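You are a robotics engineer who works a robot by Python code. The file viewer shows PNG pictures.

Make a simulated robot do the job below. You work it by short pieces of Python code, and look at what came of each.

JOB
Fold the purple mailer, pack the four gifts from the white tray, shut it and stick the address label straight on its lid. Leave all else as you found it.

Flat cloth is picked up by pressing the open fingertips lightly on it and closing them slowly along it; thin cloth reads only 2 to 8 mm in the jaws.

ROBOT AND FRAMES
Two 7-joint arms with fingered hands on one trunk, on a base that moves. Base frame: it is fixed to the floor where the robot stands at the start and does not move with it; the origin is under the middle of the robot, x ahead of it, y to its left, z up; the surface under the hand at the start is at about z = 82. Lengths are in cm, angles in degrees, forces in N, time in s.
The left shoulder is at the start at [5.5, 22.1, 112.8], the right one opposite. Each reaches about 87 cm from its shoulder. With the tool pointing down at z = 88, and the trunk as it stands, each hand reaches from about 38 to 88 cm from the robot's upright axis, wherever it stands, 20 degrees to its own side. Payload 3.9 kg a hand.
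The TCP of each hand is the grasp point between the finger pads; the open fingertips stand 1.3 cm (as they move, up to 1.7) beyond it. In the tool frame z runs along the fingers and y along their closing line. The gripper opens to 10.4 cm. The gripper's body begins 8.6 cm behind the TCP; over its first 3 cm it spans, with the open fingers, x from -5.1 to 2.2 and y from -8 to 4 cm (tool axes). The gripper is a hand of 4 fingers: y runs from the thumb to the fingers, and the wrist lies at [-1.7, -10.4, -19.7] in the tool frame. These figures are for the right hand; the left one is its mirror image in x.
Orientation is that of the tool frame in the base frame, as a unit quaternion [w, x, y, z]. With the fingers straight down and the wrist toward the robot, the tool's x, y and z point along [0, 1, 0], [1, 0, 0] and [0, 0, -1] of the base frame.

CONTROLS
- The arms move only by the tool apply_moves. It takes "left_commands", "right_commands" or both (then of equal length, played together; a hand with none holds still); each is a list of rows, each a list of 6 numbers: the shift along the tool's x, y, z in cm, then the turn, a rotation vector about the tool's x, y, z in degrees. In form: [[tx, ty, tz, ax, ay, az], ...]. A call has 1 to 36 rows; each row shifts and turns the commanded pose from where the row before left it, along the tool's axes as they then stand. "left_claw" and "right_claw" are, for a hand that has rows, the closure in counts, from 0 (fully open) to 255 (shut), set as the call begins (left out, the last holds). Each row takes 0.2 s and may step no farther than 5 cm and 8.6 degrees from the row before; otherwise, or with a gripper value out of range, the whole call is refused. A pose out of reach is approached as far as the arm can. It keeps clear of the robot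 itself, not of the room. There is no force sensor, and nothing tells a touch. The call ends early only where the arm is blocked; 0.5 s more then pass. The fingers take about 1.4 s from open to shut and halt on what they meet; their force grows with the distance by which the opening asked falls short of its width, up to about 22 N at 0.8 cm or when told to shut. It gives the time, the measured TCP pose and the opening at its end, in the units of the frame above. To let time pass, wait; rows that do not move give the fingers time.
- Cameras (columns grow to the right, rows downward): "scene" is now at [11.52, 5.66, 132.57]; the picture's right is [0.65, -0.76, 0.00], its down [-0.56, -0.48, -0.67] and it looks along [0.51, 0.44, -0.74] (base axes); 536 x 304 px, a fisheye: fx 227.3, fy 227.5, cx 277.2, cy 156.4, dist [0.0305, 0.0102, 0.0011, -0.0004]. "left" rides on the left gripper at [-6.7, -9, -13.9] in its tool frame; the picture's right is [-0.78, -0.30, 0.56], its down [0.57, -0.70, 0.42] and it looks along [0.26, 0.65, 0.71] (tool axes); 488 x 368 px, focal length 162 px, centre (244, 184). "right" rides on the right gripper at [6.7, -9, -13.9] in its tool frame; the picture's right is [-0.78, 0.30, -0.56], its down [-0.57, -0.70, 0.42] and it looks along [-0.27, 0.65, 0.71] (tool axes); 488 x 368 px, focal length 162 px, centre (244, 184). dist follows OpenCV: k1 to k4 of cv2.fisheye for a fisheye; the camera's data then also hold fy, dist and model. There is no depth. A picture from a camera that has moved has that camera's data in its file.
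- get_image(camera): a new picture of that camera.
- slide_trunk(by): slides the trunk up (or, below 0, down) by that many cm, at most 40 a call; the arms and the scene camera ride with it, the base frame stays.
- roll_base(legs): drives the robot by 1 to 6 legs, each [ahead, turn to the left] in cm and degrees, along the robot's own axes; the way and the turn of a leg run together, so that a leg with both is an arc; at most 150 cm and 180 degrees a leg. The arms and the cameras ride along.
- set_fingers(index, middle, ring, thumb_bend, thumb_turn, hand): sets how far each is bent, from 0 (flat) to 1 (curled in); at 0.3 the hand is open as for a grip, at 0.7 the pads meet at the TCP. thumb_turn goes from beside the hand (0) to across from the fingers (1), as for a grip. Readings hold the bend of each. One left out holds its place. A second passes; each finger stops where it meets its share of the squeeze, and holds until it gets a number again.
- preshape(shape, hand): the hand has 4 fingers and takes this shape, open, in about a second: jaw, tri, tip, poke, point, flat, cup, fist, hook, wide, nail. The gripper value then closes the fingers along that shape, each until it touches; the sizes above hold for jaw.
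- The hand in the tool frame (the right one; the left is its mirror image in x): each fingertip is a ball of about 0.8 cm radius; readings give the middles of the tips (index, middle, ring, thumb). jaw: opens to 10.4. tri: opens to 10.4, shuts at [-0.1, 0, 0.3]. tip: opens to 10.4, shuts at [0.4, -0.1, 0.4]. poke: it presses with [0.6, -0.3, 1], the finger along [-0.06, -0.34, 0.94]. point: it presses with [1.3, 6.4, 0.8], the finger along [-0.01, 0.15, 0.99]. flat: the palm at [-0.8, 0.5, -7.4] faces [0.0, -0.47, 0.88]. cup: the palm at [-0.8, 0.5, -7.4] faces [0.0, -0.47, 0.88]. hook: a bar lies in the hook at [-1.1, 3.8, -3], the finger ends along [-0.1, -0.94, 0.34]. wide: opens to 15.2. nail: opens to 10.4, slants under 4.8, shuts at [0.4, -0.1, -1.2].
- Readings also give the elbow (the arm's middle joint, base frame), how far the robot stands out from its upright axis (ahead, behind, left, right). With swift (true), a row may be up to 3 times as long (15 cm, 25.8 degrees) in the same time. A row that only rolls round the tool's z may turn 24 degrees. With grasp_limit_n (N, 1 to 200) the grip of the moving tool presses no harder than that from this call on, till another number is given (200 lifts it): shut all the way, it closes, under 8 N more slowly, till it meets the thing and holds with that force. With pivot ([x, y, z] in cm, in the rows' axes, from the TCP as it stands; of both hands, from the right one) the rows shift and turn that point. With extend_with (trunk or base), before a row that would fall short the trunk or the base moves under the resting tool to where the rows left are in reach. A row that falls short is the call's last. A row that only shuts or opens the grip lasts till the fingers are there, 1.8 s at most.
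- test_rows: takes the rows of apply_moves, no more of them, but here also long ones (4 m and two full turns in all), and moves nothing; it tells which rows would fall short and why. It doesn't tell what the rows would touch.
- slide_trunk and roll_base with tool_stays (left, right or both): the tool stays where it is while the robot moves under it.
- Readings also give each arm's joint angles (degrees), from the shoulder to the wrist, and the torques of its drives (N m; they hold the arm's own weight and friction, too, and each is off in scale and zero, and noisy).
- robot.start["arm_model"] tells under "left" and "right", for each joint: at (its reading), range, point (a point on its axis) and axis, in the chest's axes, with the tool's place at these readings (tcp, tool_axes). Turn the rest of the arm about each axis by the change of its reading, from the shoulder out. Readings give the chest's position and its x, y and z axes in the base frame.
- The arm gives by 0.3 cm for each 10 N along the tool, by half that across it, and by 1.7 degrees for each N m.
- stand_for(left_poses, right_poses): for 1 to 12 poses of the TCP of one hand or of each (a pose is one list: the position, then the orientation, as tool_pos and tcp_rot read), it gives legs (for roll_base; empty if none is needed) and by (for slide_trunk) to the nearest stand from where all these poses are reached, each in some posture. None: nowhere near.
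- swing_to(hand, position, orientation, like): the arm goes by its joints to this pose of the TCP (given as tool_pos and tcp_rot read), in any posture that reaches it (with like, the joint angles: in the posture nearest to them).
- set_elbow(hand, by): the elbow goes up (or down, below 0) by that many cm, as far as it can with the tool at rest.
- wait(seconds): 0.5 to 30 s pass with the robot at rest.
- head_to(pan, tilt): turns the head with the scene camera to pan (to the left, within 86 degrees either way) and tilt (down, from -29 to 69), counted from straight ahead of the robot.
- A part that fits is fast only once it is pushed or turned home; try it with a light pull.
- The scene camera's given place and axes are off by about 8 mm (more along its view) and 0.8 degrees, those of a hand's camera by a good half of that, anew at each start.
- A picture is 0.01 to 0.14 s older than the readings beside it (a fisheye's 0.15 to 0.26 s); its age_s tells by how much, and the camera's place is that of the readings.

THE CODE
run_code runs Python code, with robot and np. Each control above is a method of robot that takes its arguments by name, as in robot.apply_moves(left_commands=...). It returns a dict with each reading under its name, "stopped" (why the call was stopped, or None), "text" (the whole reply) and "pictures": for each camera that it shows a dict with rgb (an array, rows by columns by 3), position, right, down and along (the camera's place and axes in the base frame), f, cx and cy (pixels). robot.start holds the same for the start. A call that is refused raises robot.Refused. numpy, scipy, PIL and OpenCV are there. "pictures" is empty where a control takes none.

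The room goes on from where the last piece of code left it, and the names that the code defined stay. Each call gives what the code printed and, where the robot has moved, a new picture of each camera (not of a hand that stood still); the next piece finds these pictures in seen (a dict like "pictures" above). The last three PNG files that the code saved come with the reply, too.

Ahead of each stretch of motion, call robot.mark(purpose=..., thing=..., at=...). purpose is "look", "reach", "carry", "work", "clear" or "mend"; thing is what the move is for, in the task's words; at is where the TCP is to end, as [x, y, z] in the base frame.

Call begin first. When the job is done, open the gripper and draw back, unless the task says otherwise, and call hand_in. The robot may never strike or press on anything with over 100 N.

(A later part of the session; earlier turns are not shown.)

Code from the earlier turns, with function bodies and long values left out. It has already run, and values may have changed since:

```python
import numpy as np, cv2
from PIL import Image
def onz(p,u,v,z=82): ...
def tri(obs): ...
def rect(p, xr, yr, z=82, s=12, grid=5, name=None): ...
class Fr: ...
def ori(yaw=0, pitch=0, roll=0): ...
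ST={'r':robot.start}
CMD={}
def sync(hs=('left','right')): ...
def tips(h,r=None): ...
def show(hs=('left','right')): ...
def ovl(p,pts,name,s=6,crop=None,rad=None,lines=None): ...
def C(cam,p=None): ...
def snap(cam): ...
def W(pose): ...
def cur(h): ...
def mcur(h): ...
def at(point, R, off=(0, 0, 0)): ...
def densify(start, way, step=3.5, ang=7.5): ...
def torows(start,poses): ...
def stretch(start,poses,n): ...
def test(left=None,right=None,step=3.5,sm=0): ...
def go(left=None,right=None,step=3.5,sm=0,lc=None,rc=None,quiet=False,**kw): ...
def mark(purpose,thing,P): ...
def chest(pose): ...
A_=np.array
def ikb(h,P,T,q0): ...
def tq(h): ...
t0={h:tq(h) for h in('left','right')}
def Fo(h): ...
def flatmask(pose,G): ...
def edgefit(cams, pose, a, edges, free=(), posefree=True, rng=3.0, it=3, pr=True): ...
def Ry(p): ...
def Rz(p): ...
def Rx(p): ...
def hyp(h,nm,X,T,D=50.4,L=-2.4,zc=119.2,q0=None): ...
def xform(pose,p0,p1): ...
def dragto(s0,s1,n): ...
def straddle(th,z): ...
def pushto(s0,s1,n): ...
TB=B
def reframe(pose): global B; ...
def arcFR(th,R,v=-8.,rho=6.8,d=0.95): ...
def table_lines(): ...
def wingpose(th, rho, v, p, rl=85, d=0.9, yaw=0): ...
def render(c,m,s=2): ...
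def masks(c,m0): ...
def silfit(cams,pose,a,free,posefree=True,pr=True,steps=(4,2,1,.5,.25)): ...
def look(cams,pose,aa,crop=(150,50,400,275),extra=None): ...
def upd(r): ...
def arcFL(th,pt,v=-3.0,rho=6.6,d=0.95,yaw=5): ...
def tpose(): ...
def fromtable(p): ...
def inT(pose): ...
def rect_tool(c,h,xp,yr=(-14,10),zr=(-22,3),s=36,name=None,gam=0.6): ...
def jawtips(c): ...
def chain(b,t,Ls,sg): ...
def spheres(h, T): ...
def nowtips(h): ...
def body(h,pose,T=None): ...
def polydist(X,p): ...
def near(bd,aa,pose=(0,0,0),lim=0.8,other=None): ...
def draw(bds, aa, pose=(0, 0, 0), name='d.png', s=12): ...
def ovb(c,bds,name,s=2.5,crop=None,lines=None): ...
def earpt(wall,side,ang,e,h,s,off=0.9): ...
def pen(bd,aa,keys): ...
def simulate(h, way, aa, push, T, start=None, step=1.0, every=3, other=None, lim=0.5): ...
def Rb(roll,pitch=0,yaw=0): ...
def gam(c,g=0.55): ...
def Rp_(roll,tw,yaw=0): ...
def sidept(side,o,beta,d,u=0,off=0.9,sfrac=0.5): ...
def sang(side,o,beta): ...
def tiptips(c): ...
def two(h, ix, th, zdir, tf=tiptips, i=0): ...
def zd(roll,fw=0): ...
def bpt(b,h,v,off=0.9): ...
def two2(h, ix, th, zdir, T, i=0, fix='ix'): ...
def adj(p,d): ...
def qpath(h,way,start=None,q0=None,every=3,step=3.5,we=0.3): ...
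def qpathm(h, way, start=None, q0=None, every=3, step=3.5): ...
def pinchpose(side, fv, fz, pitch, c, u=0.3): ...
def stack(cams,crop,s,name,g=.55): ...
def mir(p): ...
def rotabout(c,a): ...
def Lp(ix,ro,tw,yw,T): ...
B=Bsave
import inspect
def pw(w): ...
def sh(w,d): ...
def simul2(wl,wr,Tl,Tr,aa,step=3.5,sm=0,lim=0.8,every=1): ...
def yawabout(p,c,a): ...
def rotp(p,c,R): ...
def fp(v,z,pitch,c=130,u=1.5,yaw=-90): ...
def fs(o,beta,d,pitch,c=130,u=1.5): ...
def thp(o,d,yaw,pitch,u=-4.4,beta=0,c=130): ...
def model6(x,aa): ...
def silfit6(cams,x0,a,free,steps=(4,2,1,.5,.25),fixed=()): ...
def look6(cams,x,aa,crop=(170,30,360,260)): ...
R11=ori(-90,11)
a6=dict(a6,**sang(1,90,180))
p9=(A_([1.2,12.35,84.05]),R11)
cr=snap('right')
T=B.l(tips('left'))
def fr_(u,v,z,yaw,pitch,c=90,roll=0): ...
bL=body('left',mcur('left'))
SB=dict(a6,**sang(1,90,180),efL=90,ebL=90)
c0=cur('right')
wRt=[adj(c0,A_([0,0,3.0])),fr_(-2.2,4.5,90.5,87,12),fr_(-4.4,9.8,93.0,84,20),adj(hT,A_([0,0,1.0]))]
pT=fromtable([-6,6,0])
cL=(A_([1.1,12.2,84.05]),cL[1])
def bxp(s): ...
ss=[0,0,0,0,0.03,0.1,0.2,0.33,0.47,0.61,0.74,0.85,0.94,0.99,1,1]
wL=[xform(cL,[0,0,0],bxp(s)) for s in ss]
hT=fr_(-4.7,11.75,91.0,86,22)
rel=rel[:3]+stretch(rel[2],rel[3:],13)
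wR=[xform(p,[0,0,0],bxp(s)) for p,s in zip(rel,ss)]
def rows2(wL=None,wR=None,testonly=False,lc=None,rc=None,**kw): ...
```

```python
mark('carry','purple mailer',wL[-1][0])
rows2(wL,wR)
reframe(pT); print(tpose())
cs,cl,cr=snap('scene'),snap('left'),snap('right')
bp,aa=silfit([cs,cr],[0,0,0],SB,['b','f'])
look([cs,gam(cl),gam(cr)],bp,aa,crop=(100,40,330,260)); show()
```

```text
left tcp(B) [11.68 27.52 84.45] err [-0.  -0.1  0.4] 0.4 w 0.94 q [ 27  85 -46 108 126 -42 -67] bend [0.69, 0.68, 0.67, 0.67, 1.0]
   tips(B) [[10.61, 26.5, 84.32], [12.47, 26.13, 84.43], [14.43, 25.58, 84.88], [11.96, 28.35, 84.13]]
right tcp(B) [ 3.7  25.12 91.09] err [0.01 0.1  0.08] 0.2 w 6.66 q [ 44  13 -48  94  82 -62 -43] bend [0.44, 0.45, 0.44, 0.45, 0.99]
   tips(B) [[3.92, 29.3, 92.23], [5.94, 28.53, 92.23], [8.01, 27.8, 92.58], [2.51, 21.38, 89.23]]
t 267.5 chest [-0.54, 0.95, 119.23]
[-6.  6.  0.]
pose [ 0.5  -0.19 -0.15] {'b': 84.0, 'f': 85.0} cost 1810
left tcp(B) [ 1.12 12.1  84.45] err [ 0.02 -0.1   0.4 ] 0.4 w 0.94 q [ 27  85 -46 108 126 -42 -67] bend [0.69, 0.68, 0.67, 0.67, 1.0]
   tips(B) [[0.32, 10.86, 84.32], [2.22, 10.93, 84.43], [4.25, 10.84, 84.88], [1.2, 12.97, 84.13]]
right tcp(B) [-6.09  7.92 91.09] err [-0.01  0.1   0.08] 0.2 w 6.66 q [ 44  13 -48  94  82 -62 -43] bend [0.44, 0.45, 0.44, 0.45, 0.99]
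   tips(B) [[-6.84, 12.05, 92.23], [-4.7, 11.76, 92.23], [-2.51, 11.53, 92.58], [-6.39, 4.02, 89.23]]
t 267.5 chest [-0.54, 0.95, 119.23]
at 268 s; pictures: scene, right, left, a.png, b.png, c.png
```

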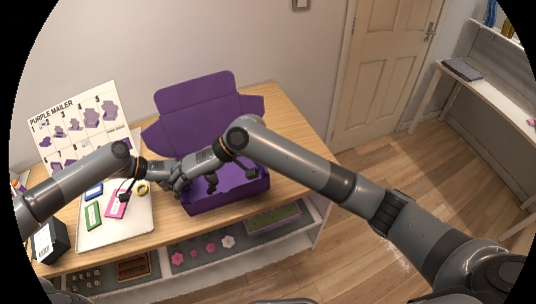

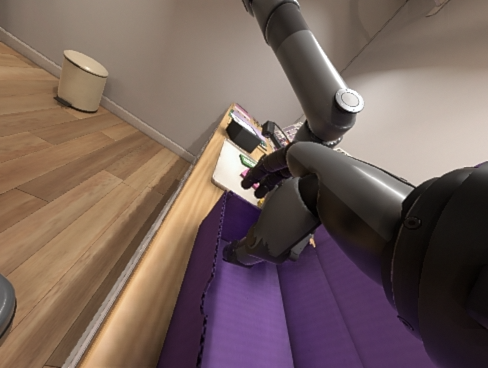

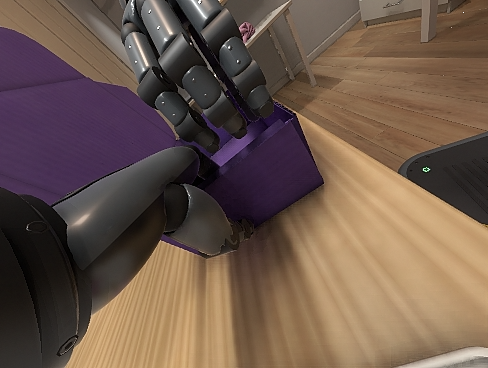

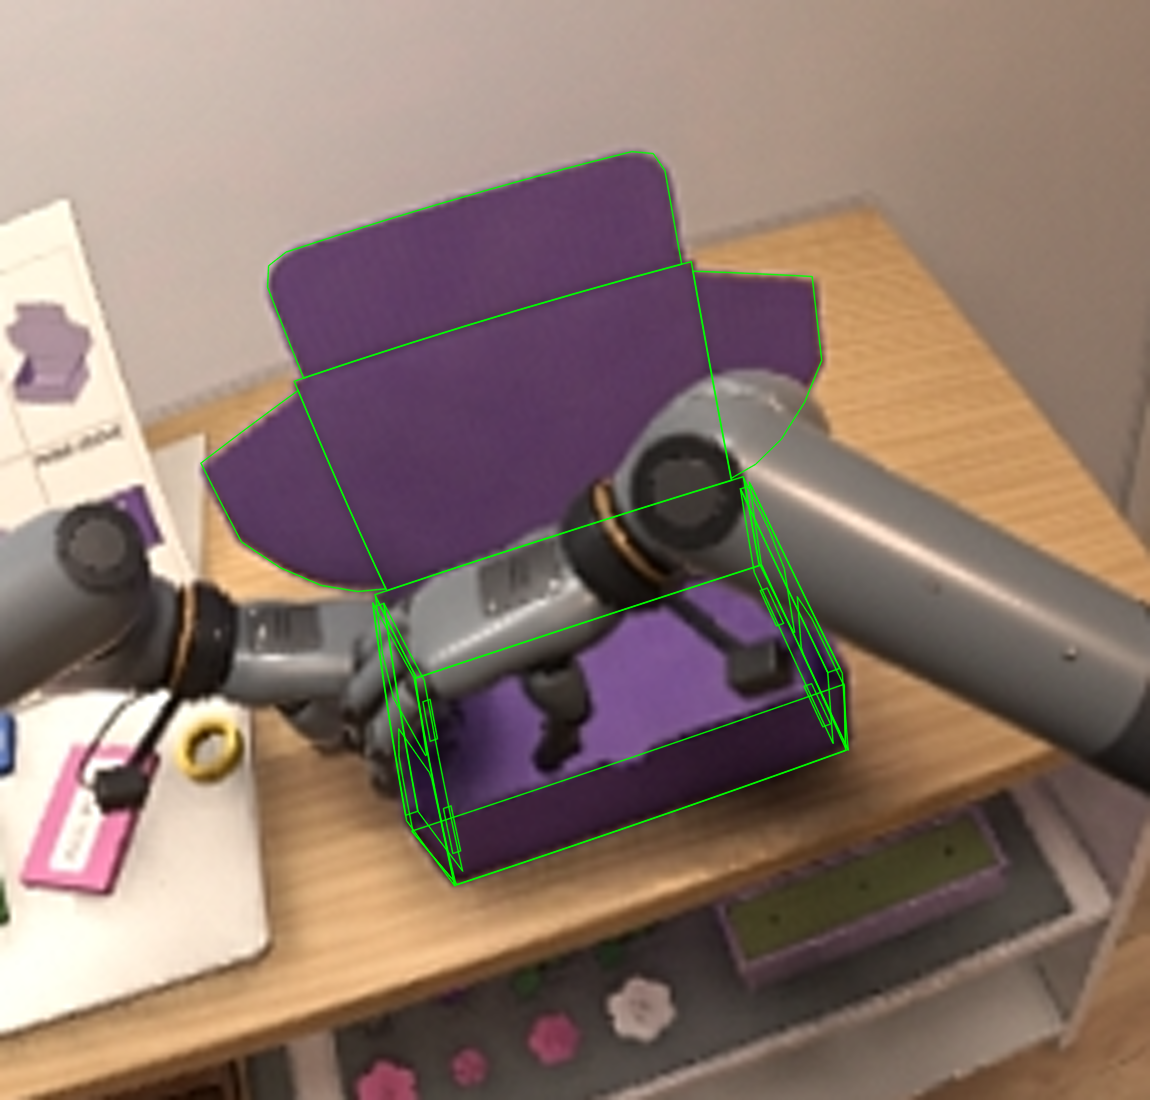

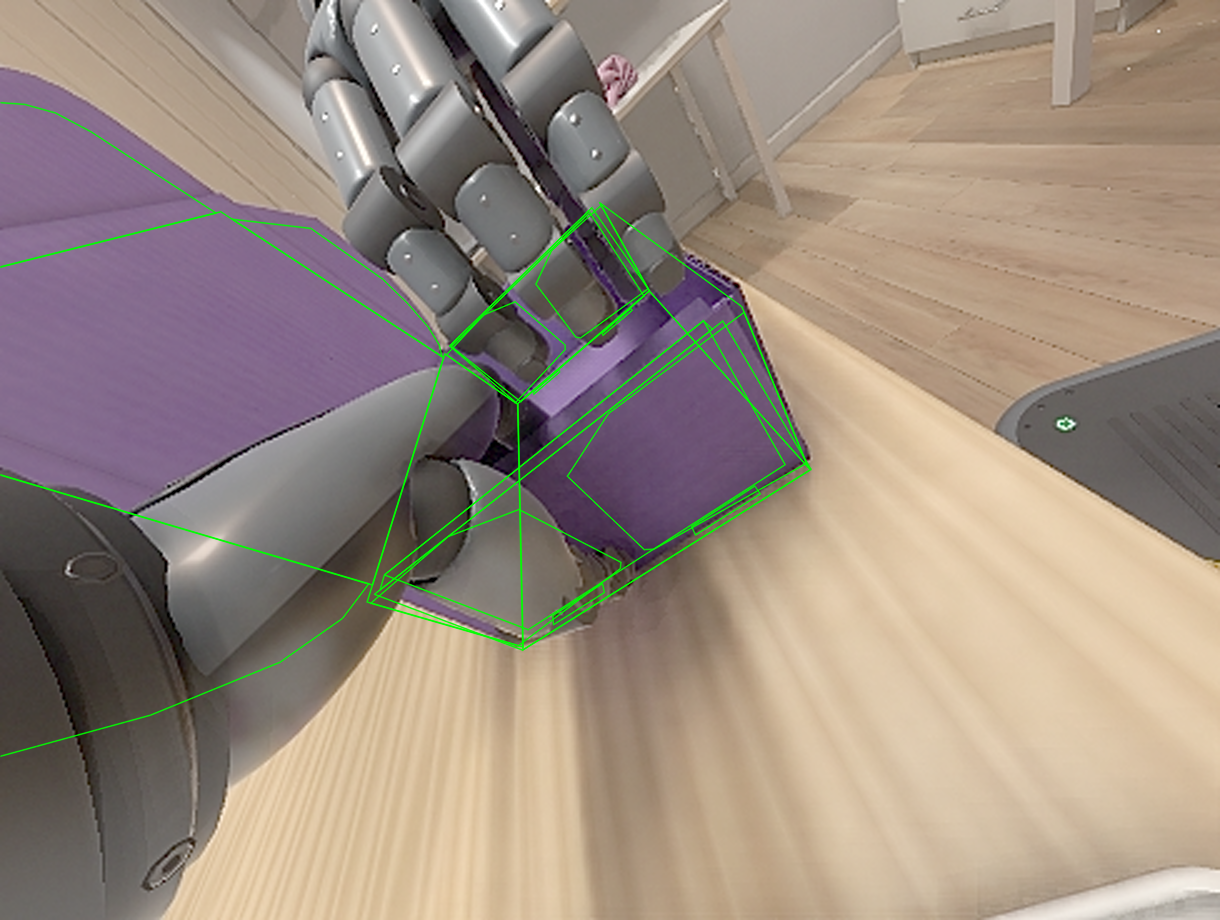

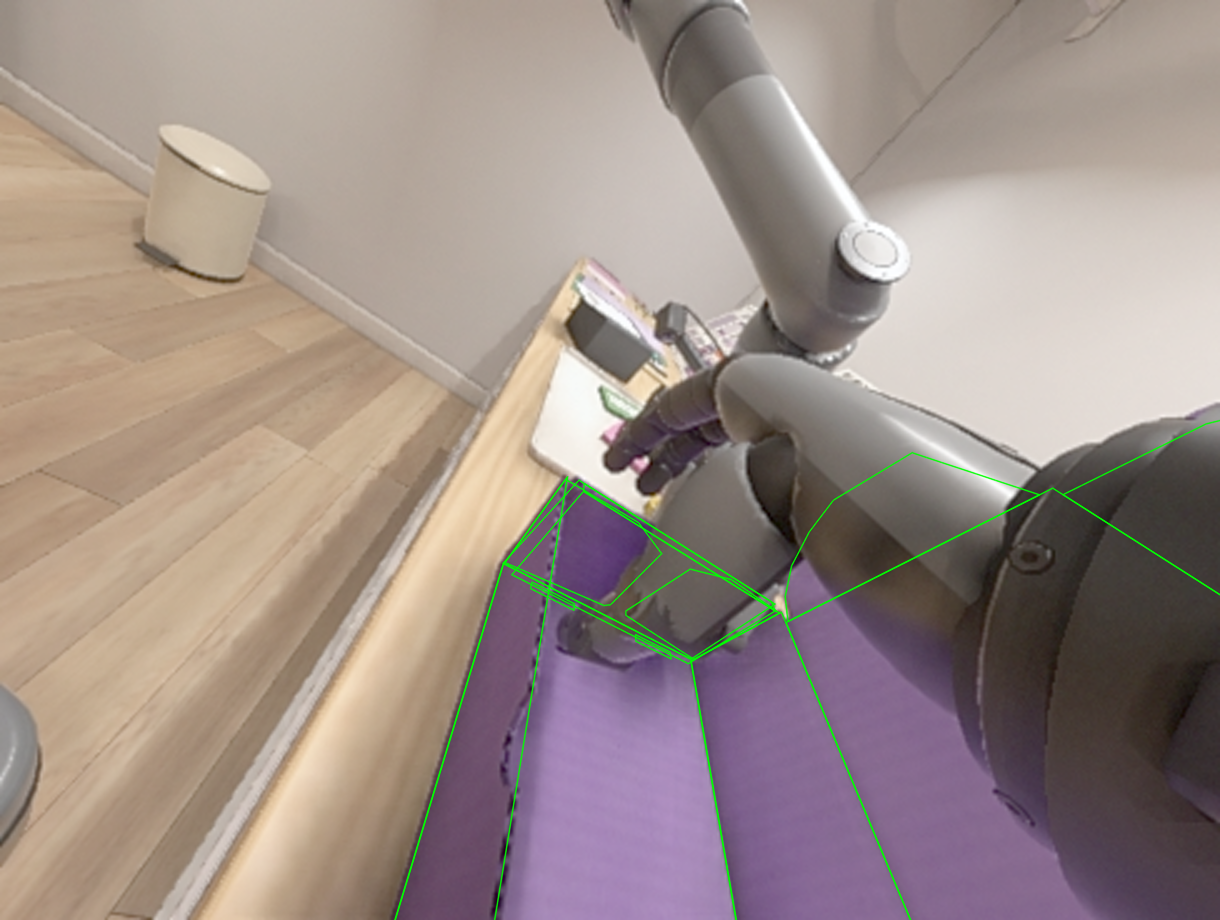

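```python
t0['right']=tq('right')
hTp=adj(hT,A_([0.2,-0.15,-1.9]))
mark('work','purple mailer left inner wall tabs',hT[0])
go(right=[adj(hT,A_([0.2,-0.15,0])),hTp,hTp],left=[adj(cur('left'),A_([0,0,-0.35]))],step=0.7); print(Fo('right'))
T=B.l(tips('left')); print('gap',(T[3,1]-T[:3,1]).round(2))
cl,cr=snap('left'),snap('right')
ovl(gam(cr),[],'a.png',7,(180,160,330,290)); ovl(gam(cl),[],'b.png',6,(170,90,350,260))
```

```text
left tcp(B) [ 1.11 12.15 84.06] err [ 0.01 -0.05  0.36] 0.3 w 0.89 q [ 29  85 -48 107 127 -42 -68] bend [0.68, 0.67, 0.67, 0.67, 1.0]
   tips(B) [[0.3, 10.91, 83.93], [2.16, 10.95, 83.92], [4.23, 10.89, 84.49], [1.19, 13.02, 83.74]]
right tcp(B) [-5.87  7.75 89.12] err [0.01 0.07 1.21] 2.2 w 6.69 q [ 43  12 -48  92  83 -61 -48] bend [0.43, 0.42, 0.44, 0.45, 0.99]
   tips(B) [[-6.66, 11.88, 90.57], [-4.5, 11.93, 90.61], [-2.35, 11.37, 90.92], [-6.15, 3.91, 87.13]]
t 269.2 chest [-0.61, 0.87, 119.16]
[ 1.7  0.4 19.1]
gap [2.1  2.06 2.12]
at 269 s; pictures: scene, right, a.png, b.png
```

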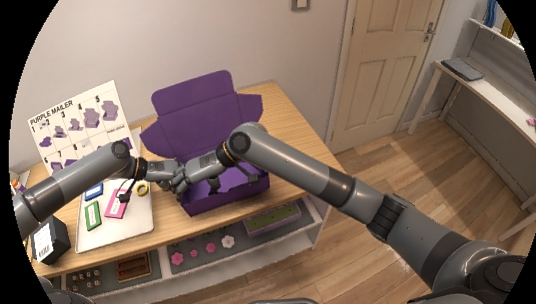

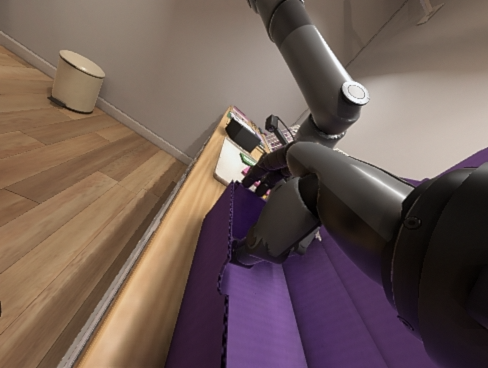

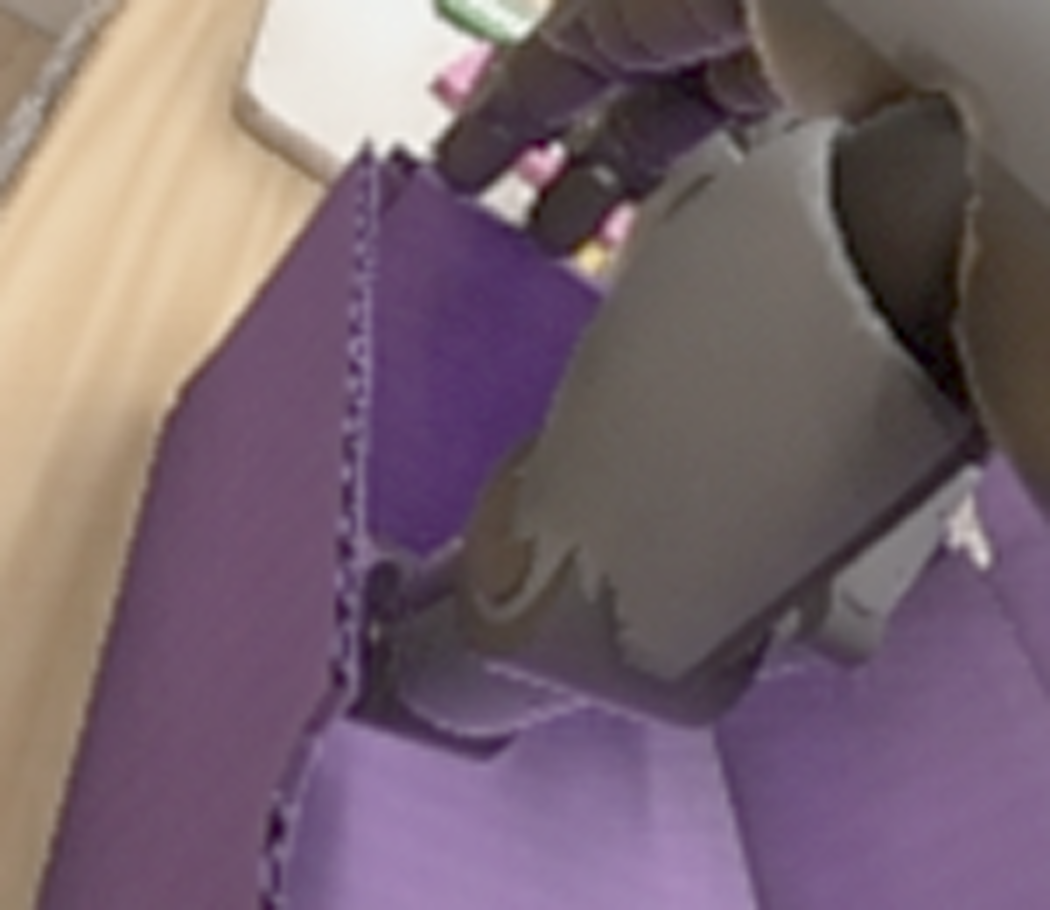

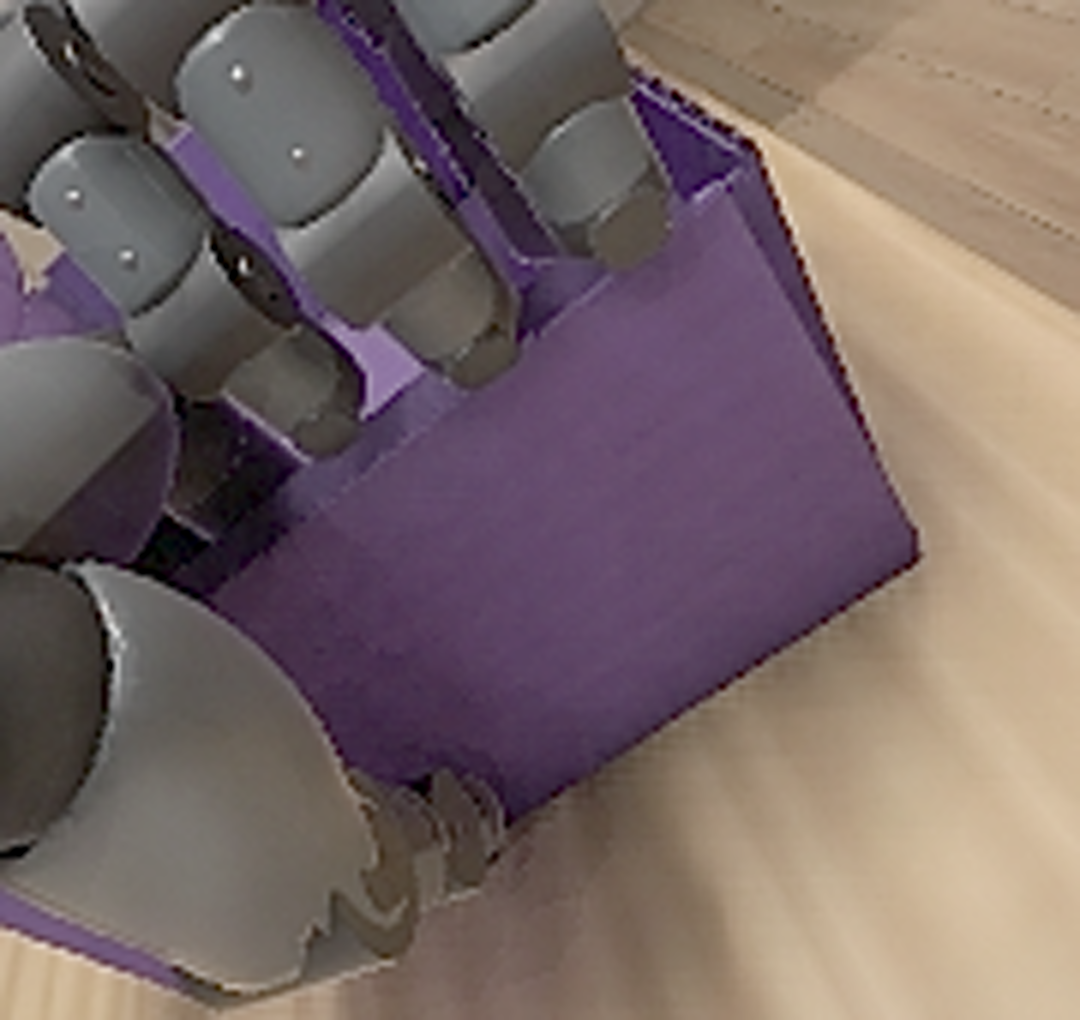

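```python
cL=cur('left'); cR=cur('right')
wL=[cL,cL,adj(cL,A_([0,0,2.5])),adj(cL,A_([0,0.2,8.5])),(A_([-0.5,17,98]),ori(-70,8))]
wR=[cR,adj(cR,A_([0,-0.3,3])),adj(cR,A_([-0.5,-3,6.5])),(A_([-8,-10,99]),ori(82,15)),(A_([-12,-30,101]),ori(78,10))]
simul2(wL,wR,lambda s:255-135*min(1,s*5),90,SB,step=3.5,sm=0,lim=0.6,every=1)
test(left=wL,right=wR); qpathm('left',wL); qpathm('right',wR)
```

```text
0 L [ 1.1 12.2 83.7] {'base': (0.5, 'mid3'), 'efL': (0.3, 'ix3'), 'ebL': (-0.2, 'ring3'), 'oL': (-0.1, 'th3'), 'sL': (0.1, 'ring1'), 'iL': (-0.8, 'ring3'), 'table': (0.4, 'th3'), 'hand': (0.3, 'palm', 'ring2')} | R [-5.9  7.7 87.9] {'efL': (-0.5, 'ix3'), 'oL': (-0.3, 'mid3'), 'sL': (-0.9, 'ix3'), 'iL': (-0.9, 'mid3')}
1 L [ 1.1 12.2 83.7] {'sL': (0.3, 'ring1'), 'iL': (0.1, 'ring3'), 'table': (0.3, 'th3'), 'hand': (0.4, 'palm', 'ring3')} | R [-5.9  7.4 90.9] {}
2 L [ 1.1 12.2 83.7] {'sL': (0.5, 'ring1'), 'iL': (0.5, 'ring1'), 'table': (0.2, 'th3'), 'hand': (1.7, 'palm', 'ring3')} | R [-6.1  6.  92.7] {}
3 L [ 1.1 12.2 84. ] {'table': (0.4, 'th3')} | R [-6.4  4.7 94.4] {}
4 L [ 1.1 12.2 85.4] {} | R [-6.7  1.7 95.3] {}
5 L [ 1.1 12.2 86.8] {} | R [-7.  -1.2 96.2] {}
6 L [ 1.1 12.3 88.4] {} | R [-7.4 -4.1 97.2] {}
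7 L [ 1.1 12.3 90. ] {} | R [-7.7 -7.1 98.1] {}
8 L [ 1.1 12.4 91.6] {} | R [ -8. -10.  99.] {}
9 L [ 0.9 12.9 92.8] {} | R [ -8.7 -13.3  99.3] {}
10 L [ 0.6 13.7 93.9] {} | R [ -9.3 -16.7  99.7] {}
11 L [ 0.4 14.5 94.9] {} | R [-10. -20. 100.] {}
12 L [ 0.1 15.4 95.9] {} | R [-10.7 -23.3 100.3] {}
13 L [-0.2 16.2 97. ] {} | R [-11.3 -26.7 100.7] {}
14 L [-0.5 17.  98. ] {} | R [-12. -30. 101.] {}
15 rows: every row is in reach
left fingertips at the last pose, as now bent (base frame): [[43.0, 34.5, 98.1], [44.4, 35.8, 98.0], [45.9, 37.1, 98.5], [42.2, 36.6, 98.0]]
right fingertips at the last pose, as now bent (base frame): [[49.6, -7.5, 101.6], [51.7, -6.9, 101.6], [53.9, -6.8, 101.9], [52.5, -15.6, 100.1]]
   0 [ 28  84 -48 107 128 -42 -69] 0.0
   3 [ 30  91 -44 111 132 -44 -66] 0.0
   6 [ 29 110 -42 123 140 -35 -56] 0.0
   7 [ 30 118 -42 127 143 -30 -51] 0.0
   0 [ 43  12 -50  91  82 -61 -47] 0.0
   3 [ 45  17 -44  99  85 -66 -41] 0.0
   6 [ 43  28 -37 108  89 -73 -38] 0.0
   9 [ 41  38 -29 111  95 -80 -40] 0.0
   12 [ 36  47 -19 111 103 -86 -46] 0.0
   14 [ 34  53 -14 107 107 -91 -50] 0.0
at 269 s; pictures: scene
```

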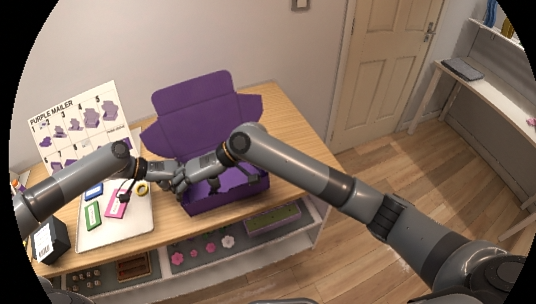

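```python
wL=[cL,cL,cL,adj(cL,A_([0,0,2.5])),adj(cL,A_([0,0.2,8.8]))]
wR=[cR,cR,adj(cR,A_([0,-0.3,3])),adj(cR,A_([-0.2,-3,6.5])),(A_([-5,-6,97]),ori(84,12))]
mark('clear','purple mailer left side wall',wL[-1][0])
go(left=wL,right=wR,lc=120,step=3.0)
cs,cl,cr=snap('scene'),snap('left'),snap('right')
bp,aa=silfit([cs,cr],[0.3,-0.2,0],SB,['b','f'])
look([cs,gam(cl),gam(cr)],bp,aa,crop=(20,60,330,280))
```

```text
left tcp(B) [ 1.22 12.27 92.81] err [ 0.12 -0.13  0.31] 0.3 w 5.39 q [ 31  94 -41 114 133 -46 -62] bend [0.49, 0.49, 0.49, 0.5, 1.0]
   tips(B) [[0.19, 8.8, 93.13], [2.33, 8.72, 93.01], [4.54, 8.81, 93.4], [1.25, 15.74, 91.88]]
right tcp(B) [-4.97 -5.93 97.13] err [0.03 0.07 0.13] 0.2 w 6.58 q [ 49  28 -39 102  89 -76 -39] bend [0.44, 0.44, 0.44, 0.45, 0.99]
   tips(B) [[-5.61, -1.73, 97.7], [-3.42, -1.94, 97.63], [-1.2, -2.24, 97.98], [-5.44, -10.08, 95.98]]
t 273.2 chest [-0.58, 1.16, 119.19]
pose [ 0.55 -1.2   0.9 ] {'b': 86.0, 'f': 86.0} cost 2058
at 273 s; pictures: scene, right, left, a.png, b.png, c.png
```

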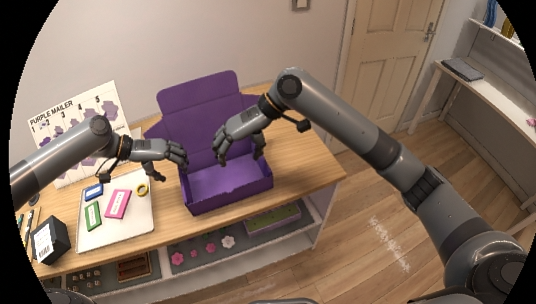

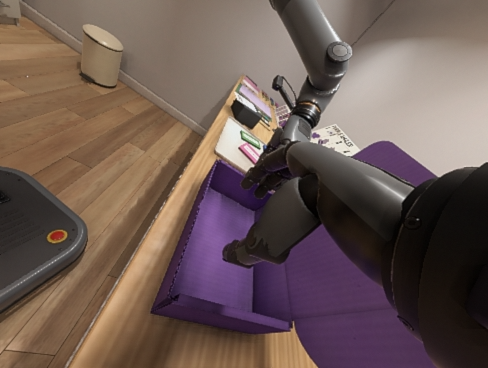

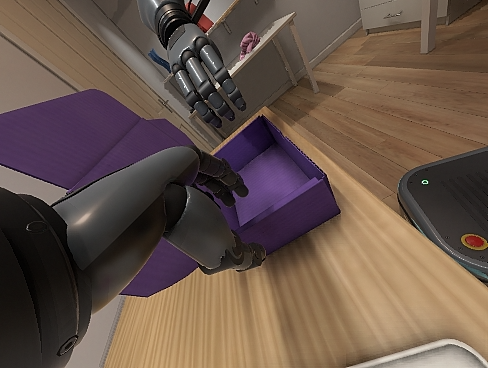

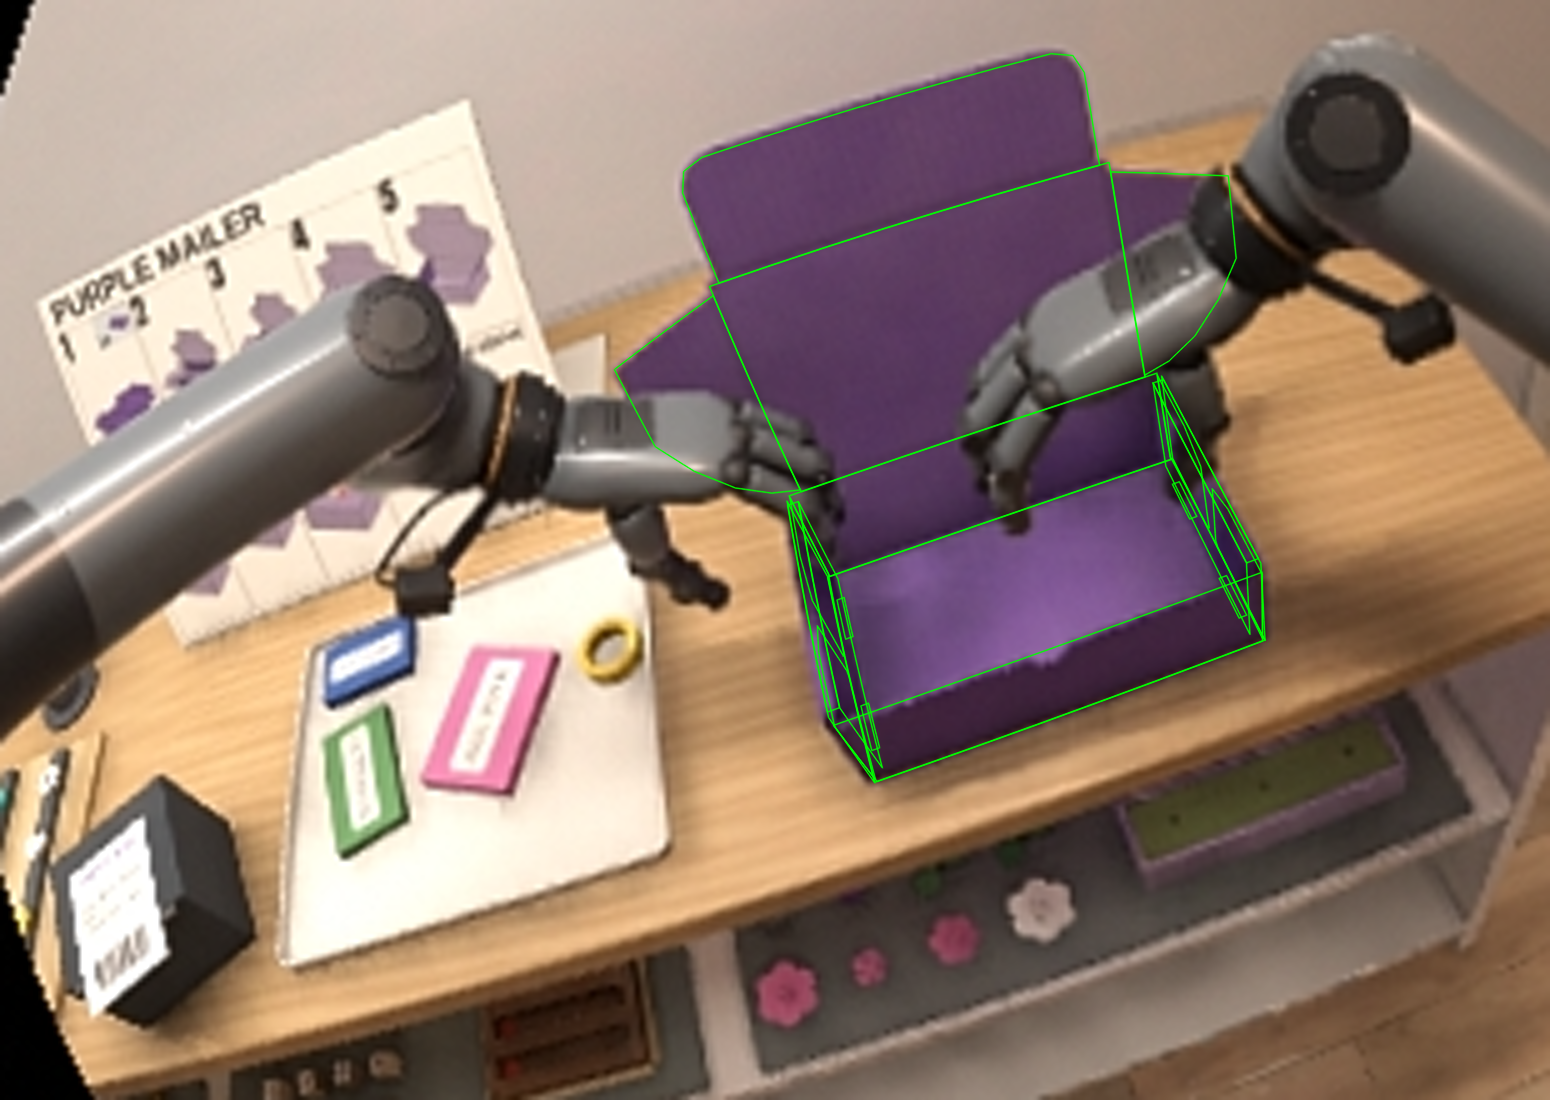

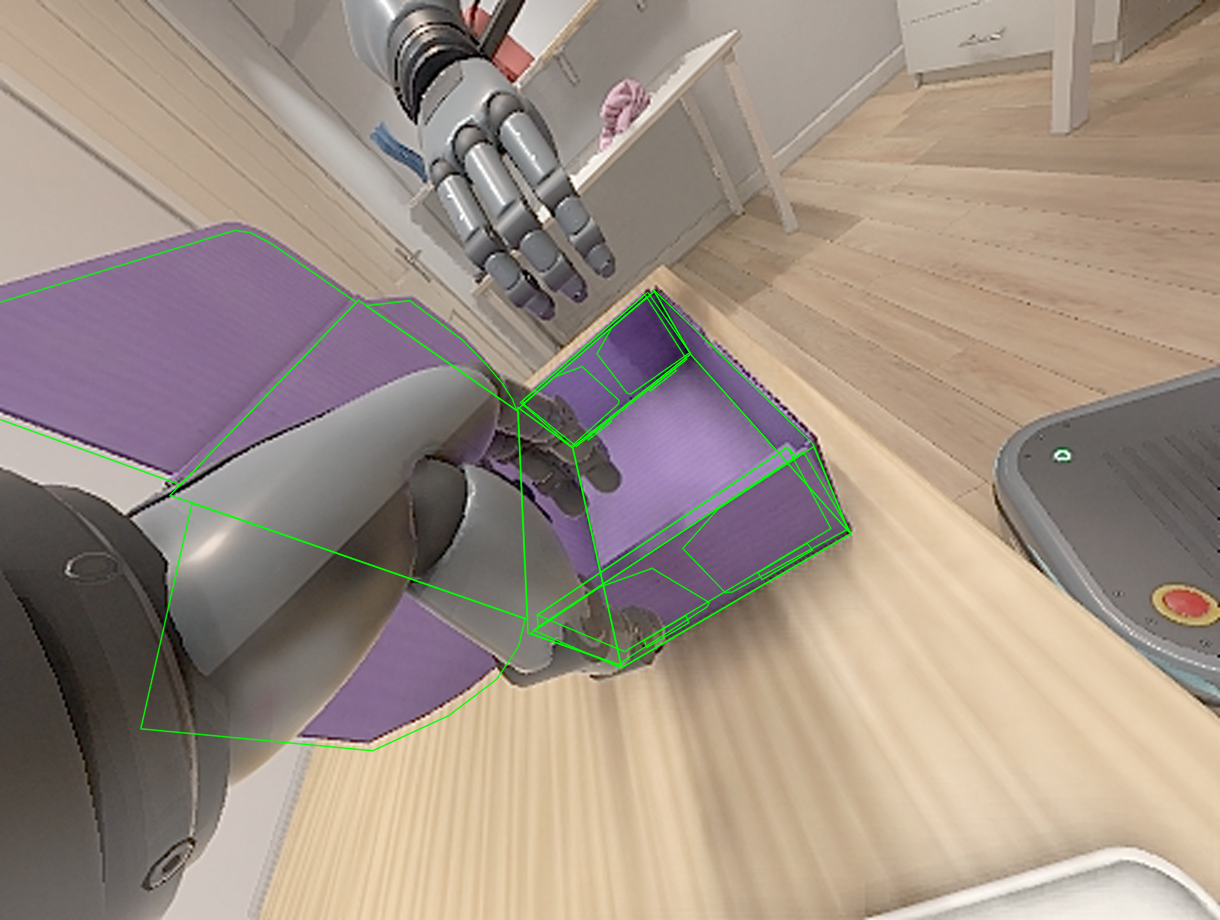

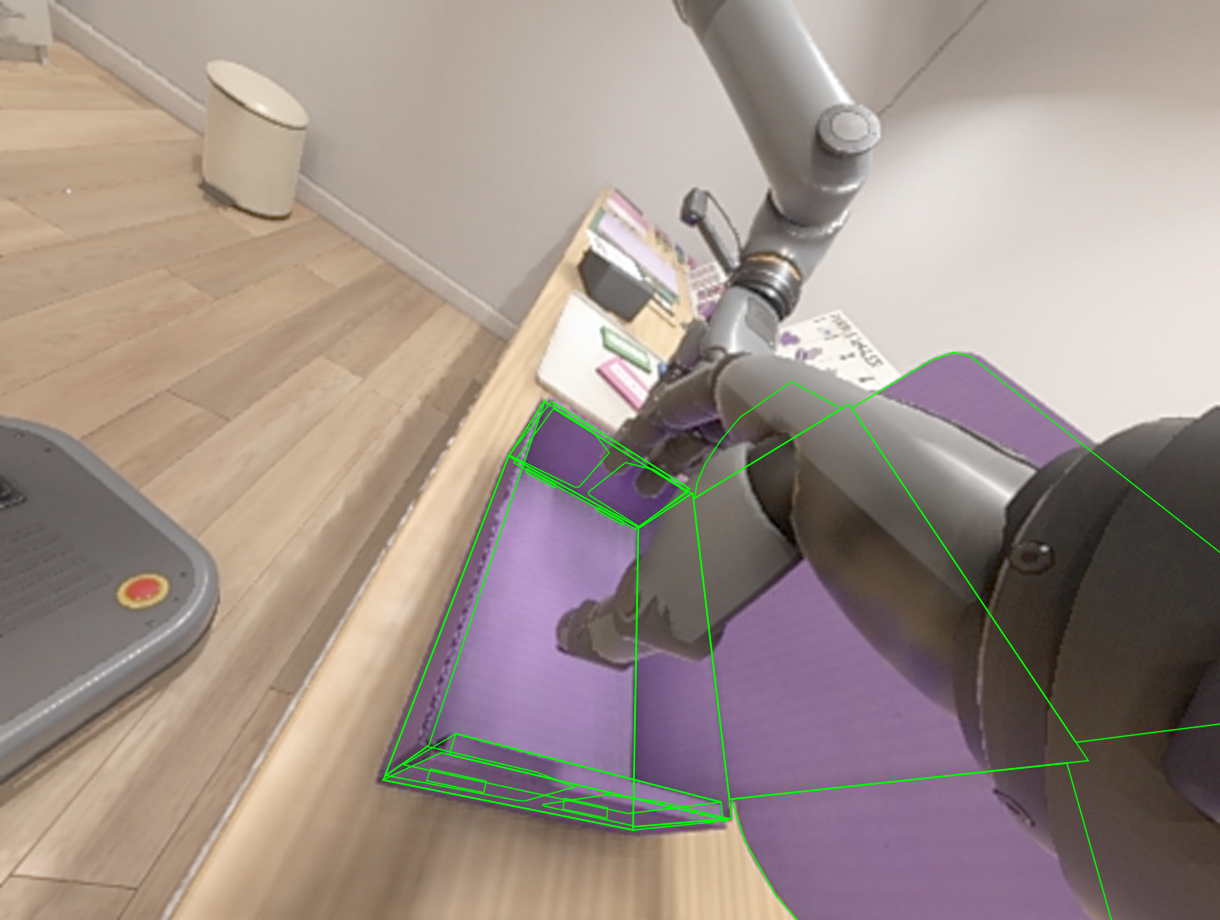

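```python
reframe(bp); SB=dict(aa); print(tpose())
cs,cl,cr=snap('scene'),snap('left'),snap('right')
i1=ovl(gam(cr),[],None,8,(195,150,290,225)); i2=ovl(gam(cl),[],None,8,(200,105,295,190)); i3=ovl(gam(cs),[],None,7,(165,145,285,225))
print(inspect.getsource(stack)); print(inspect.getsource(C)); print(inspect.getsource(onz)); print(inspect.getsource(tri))
stack([i1,i2,i3],'a.png')
rect(cs,(-14,24),(20,72),z=83.3,s=22,grid=5,name='b.png')
ovl(cs,[],'c.png',12,(72,168,162,255))
```

```text
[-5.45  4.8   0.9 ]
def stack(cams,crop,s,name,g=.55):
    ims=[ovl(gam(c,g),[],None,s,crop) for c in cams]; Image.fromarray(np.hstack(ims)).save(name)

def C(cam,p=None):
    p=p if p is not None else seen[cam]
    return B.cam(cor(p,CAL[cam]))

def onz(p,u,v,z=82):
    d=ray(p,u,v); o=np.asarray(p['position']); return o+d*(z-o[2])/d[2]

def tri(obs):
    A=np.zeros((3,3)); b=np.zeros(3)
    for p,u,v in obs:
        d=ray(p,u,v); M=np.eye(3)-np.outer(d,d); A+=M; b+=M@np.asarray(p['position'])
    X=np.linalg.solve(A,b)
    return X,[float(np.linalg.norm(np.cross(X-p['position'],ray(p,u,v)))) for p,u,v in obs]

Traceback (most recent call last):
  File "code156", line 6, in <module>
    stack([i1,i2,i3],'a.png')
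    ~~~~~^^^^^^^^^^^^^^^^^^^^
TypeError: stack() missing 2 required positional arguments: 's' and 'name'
at 273 s; pictures: none, as the robot has not moved
```

```python
def hs(ims,name):
    H=max(i.shape[0] for i in ims); Image.fromarray(np.hstack([np.pad(i,((0,H-i.shape[0]),(0,6),(0,0))) for i in ims])).save(name)
hs([i1,i2],'a.png')
rect(cs,(-14,24),(20,72),z=83.3,s=22,grid=5,name='b.png')
ovl(cs,[],'c.png',12,(72,168,162,255))
```

```text
at 273 s; pictures: a.png, b.png, c.png
```

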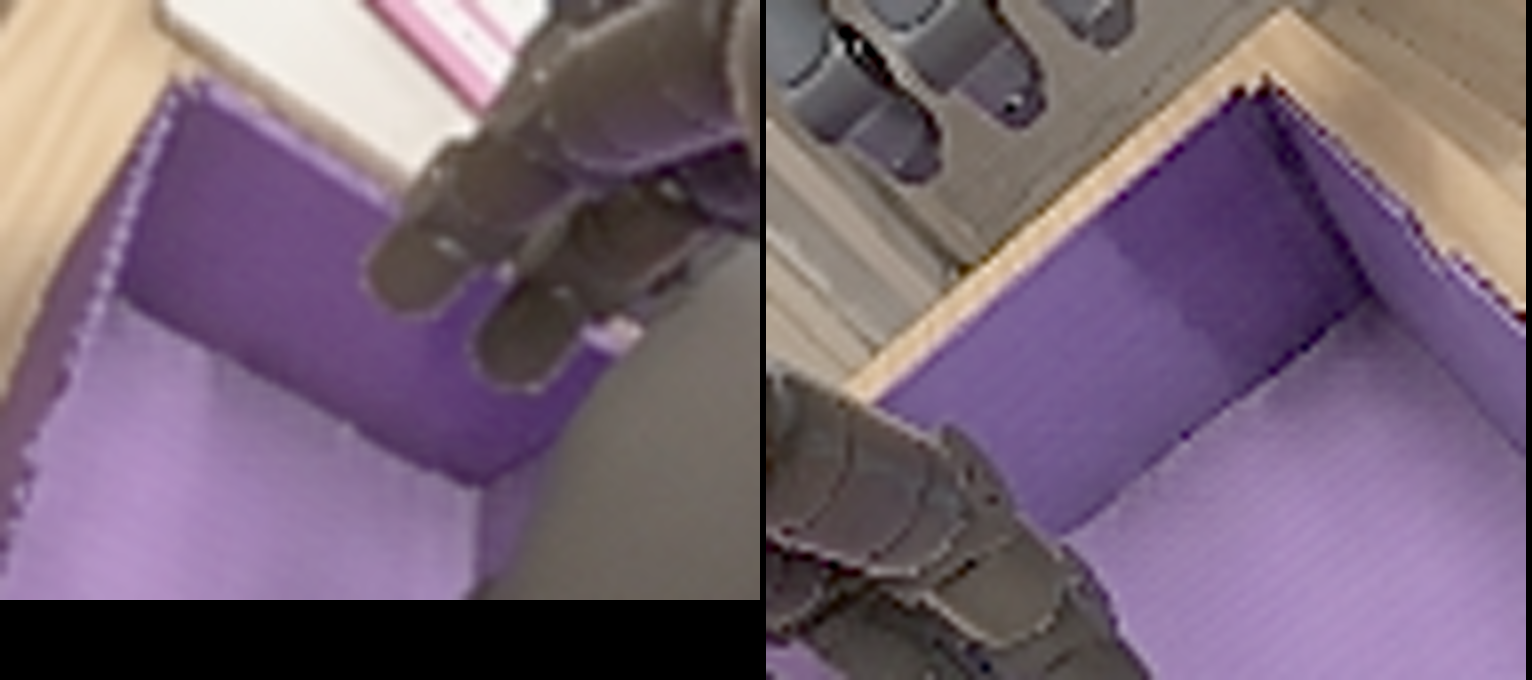

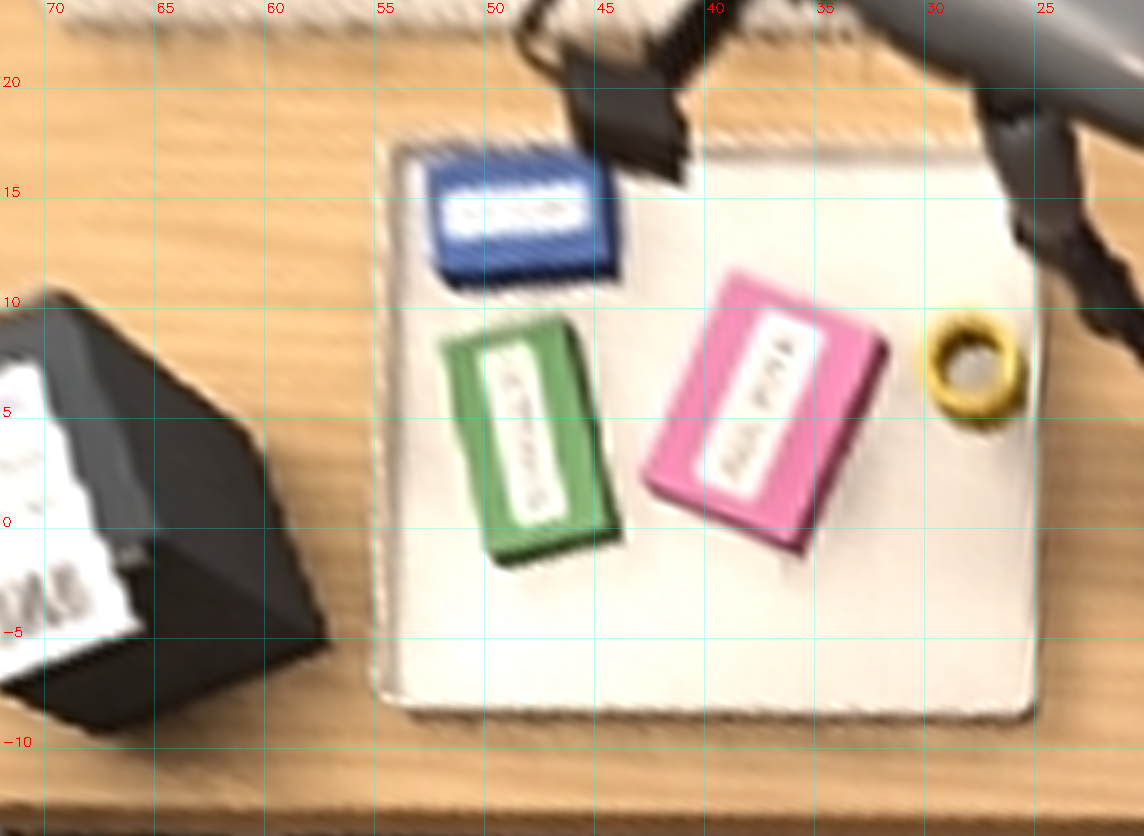

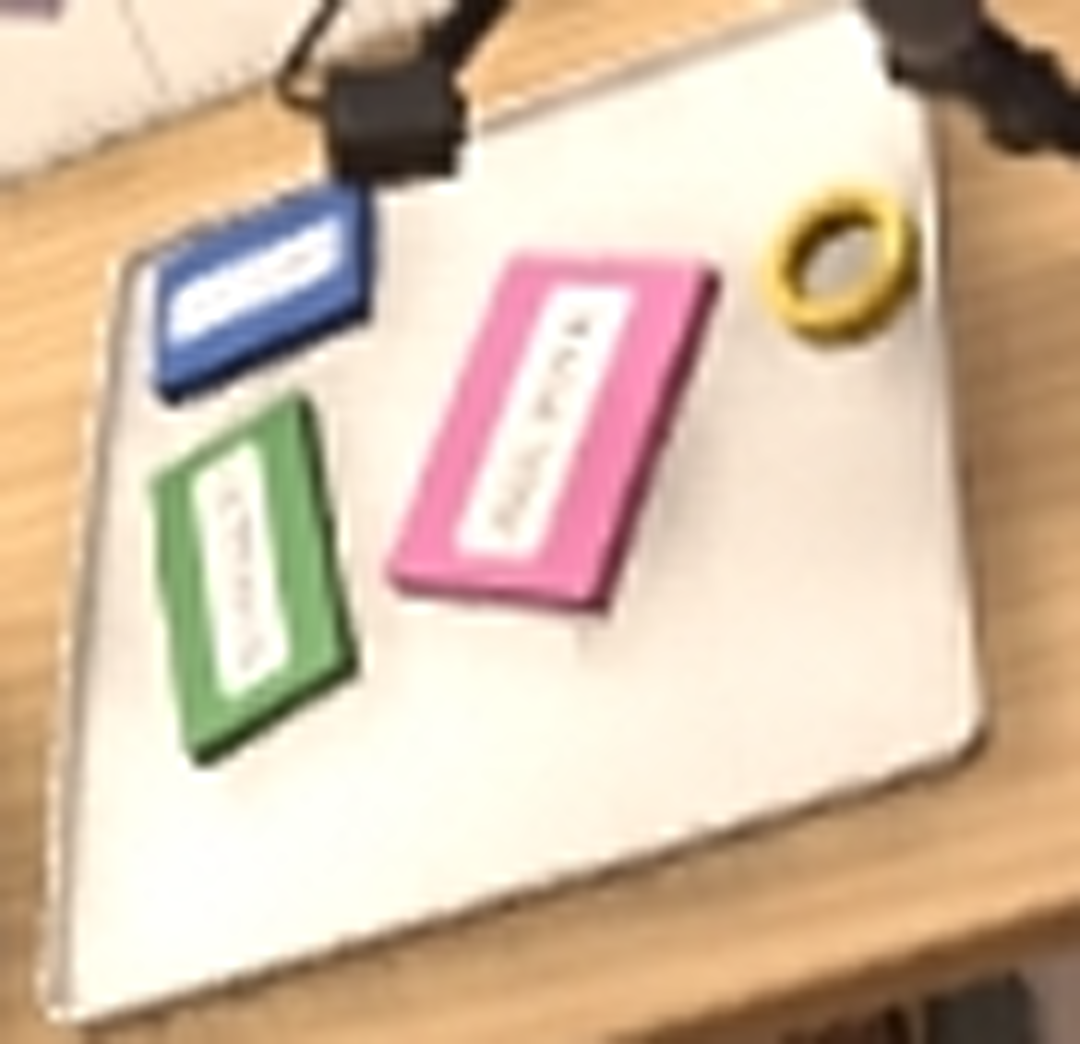

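```python
rb=ST['r']['robot x, y, heading']; print(rb, TB.l(A_([rb[0],rb[1],0])), rb[2]-TB.a)
RB=Fr(A_([rb[0],rb[1],0]),rb[2])
for px in ((217,590),(205,535),(100,445),(190,635),(60,730)):
    for z in (12,18):
        X=onz(cr,px[0]/2.5,px[1]/2.5,z); print(px,z,RB.l(B.w(X)).round(1),TB.l(B.w(X)).round(1))
for px in ((997,470),(1035,410),(1060,570)):
    X=onz(cl,px[0]/2.5,px[1]/2.5,15); print(px,RB.l(B.w(X)).round(1),TB.l(B.w(X)).round(1))
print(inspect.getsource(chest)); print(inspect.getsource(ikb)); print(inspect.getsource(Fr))
```

```text
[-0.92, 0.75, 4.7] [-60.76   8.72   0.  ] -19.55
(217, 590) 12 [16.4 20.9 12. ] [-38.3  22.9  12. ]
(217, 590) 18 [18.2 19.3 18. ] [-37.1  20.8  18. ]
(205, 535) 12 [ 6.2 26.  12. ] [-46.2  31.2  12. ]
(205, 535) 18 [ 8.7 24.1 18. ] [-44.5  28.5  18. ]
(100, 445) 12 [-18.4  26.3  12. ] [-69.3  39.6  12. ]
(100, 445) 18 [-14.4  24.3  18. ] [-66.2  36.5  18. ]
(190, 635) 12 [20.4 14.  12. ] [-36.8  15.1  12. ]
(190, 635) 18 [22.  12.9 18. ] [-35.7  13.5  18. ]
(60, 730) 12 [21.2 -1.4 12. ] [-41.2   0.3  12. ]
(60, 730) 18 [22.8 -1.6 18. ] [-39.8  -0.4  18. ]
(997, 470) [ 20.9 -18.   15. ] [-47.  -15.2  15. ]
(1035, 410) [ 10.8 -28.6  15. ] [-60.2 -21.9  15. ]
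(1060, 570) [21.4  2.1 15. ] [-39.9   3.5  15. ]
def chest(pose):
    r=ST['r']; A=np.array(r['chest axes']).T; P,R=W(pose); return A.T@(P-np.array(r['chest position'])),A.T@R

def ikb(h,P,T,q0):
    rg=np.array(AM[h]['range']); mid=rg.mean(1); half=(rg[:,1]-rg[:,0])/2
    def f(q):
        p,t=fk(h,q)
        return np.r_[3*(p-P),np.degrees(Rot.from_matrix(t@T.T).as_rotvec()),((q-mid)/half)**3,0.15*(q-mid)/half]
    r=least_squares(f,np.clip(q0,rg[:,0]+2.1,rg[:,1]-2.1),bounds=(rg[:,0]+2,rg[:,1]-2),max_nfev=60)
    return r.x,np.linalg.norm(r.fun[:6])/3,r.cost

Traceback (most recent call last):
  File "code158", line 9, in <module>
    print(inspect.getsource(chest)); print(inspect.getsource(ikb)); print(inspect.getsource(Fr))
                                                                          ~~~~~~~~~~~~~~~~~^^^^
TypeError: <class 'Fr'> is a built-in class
at 273 s; pictures: none, as the robot has not moved
```

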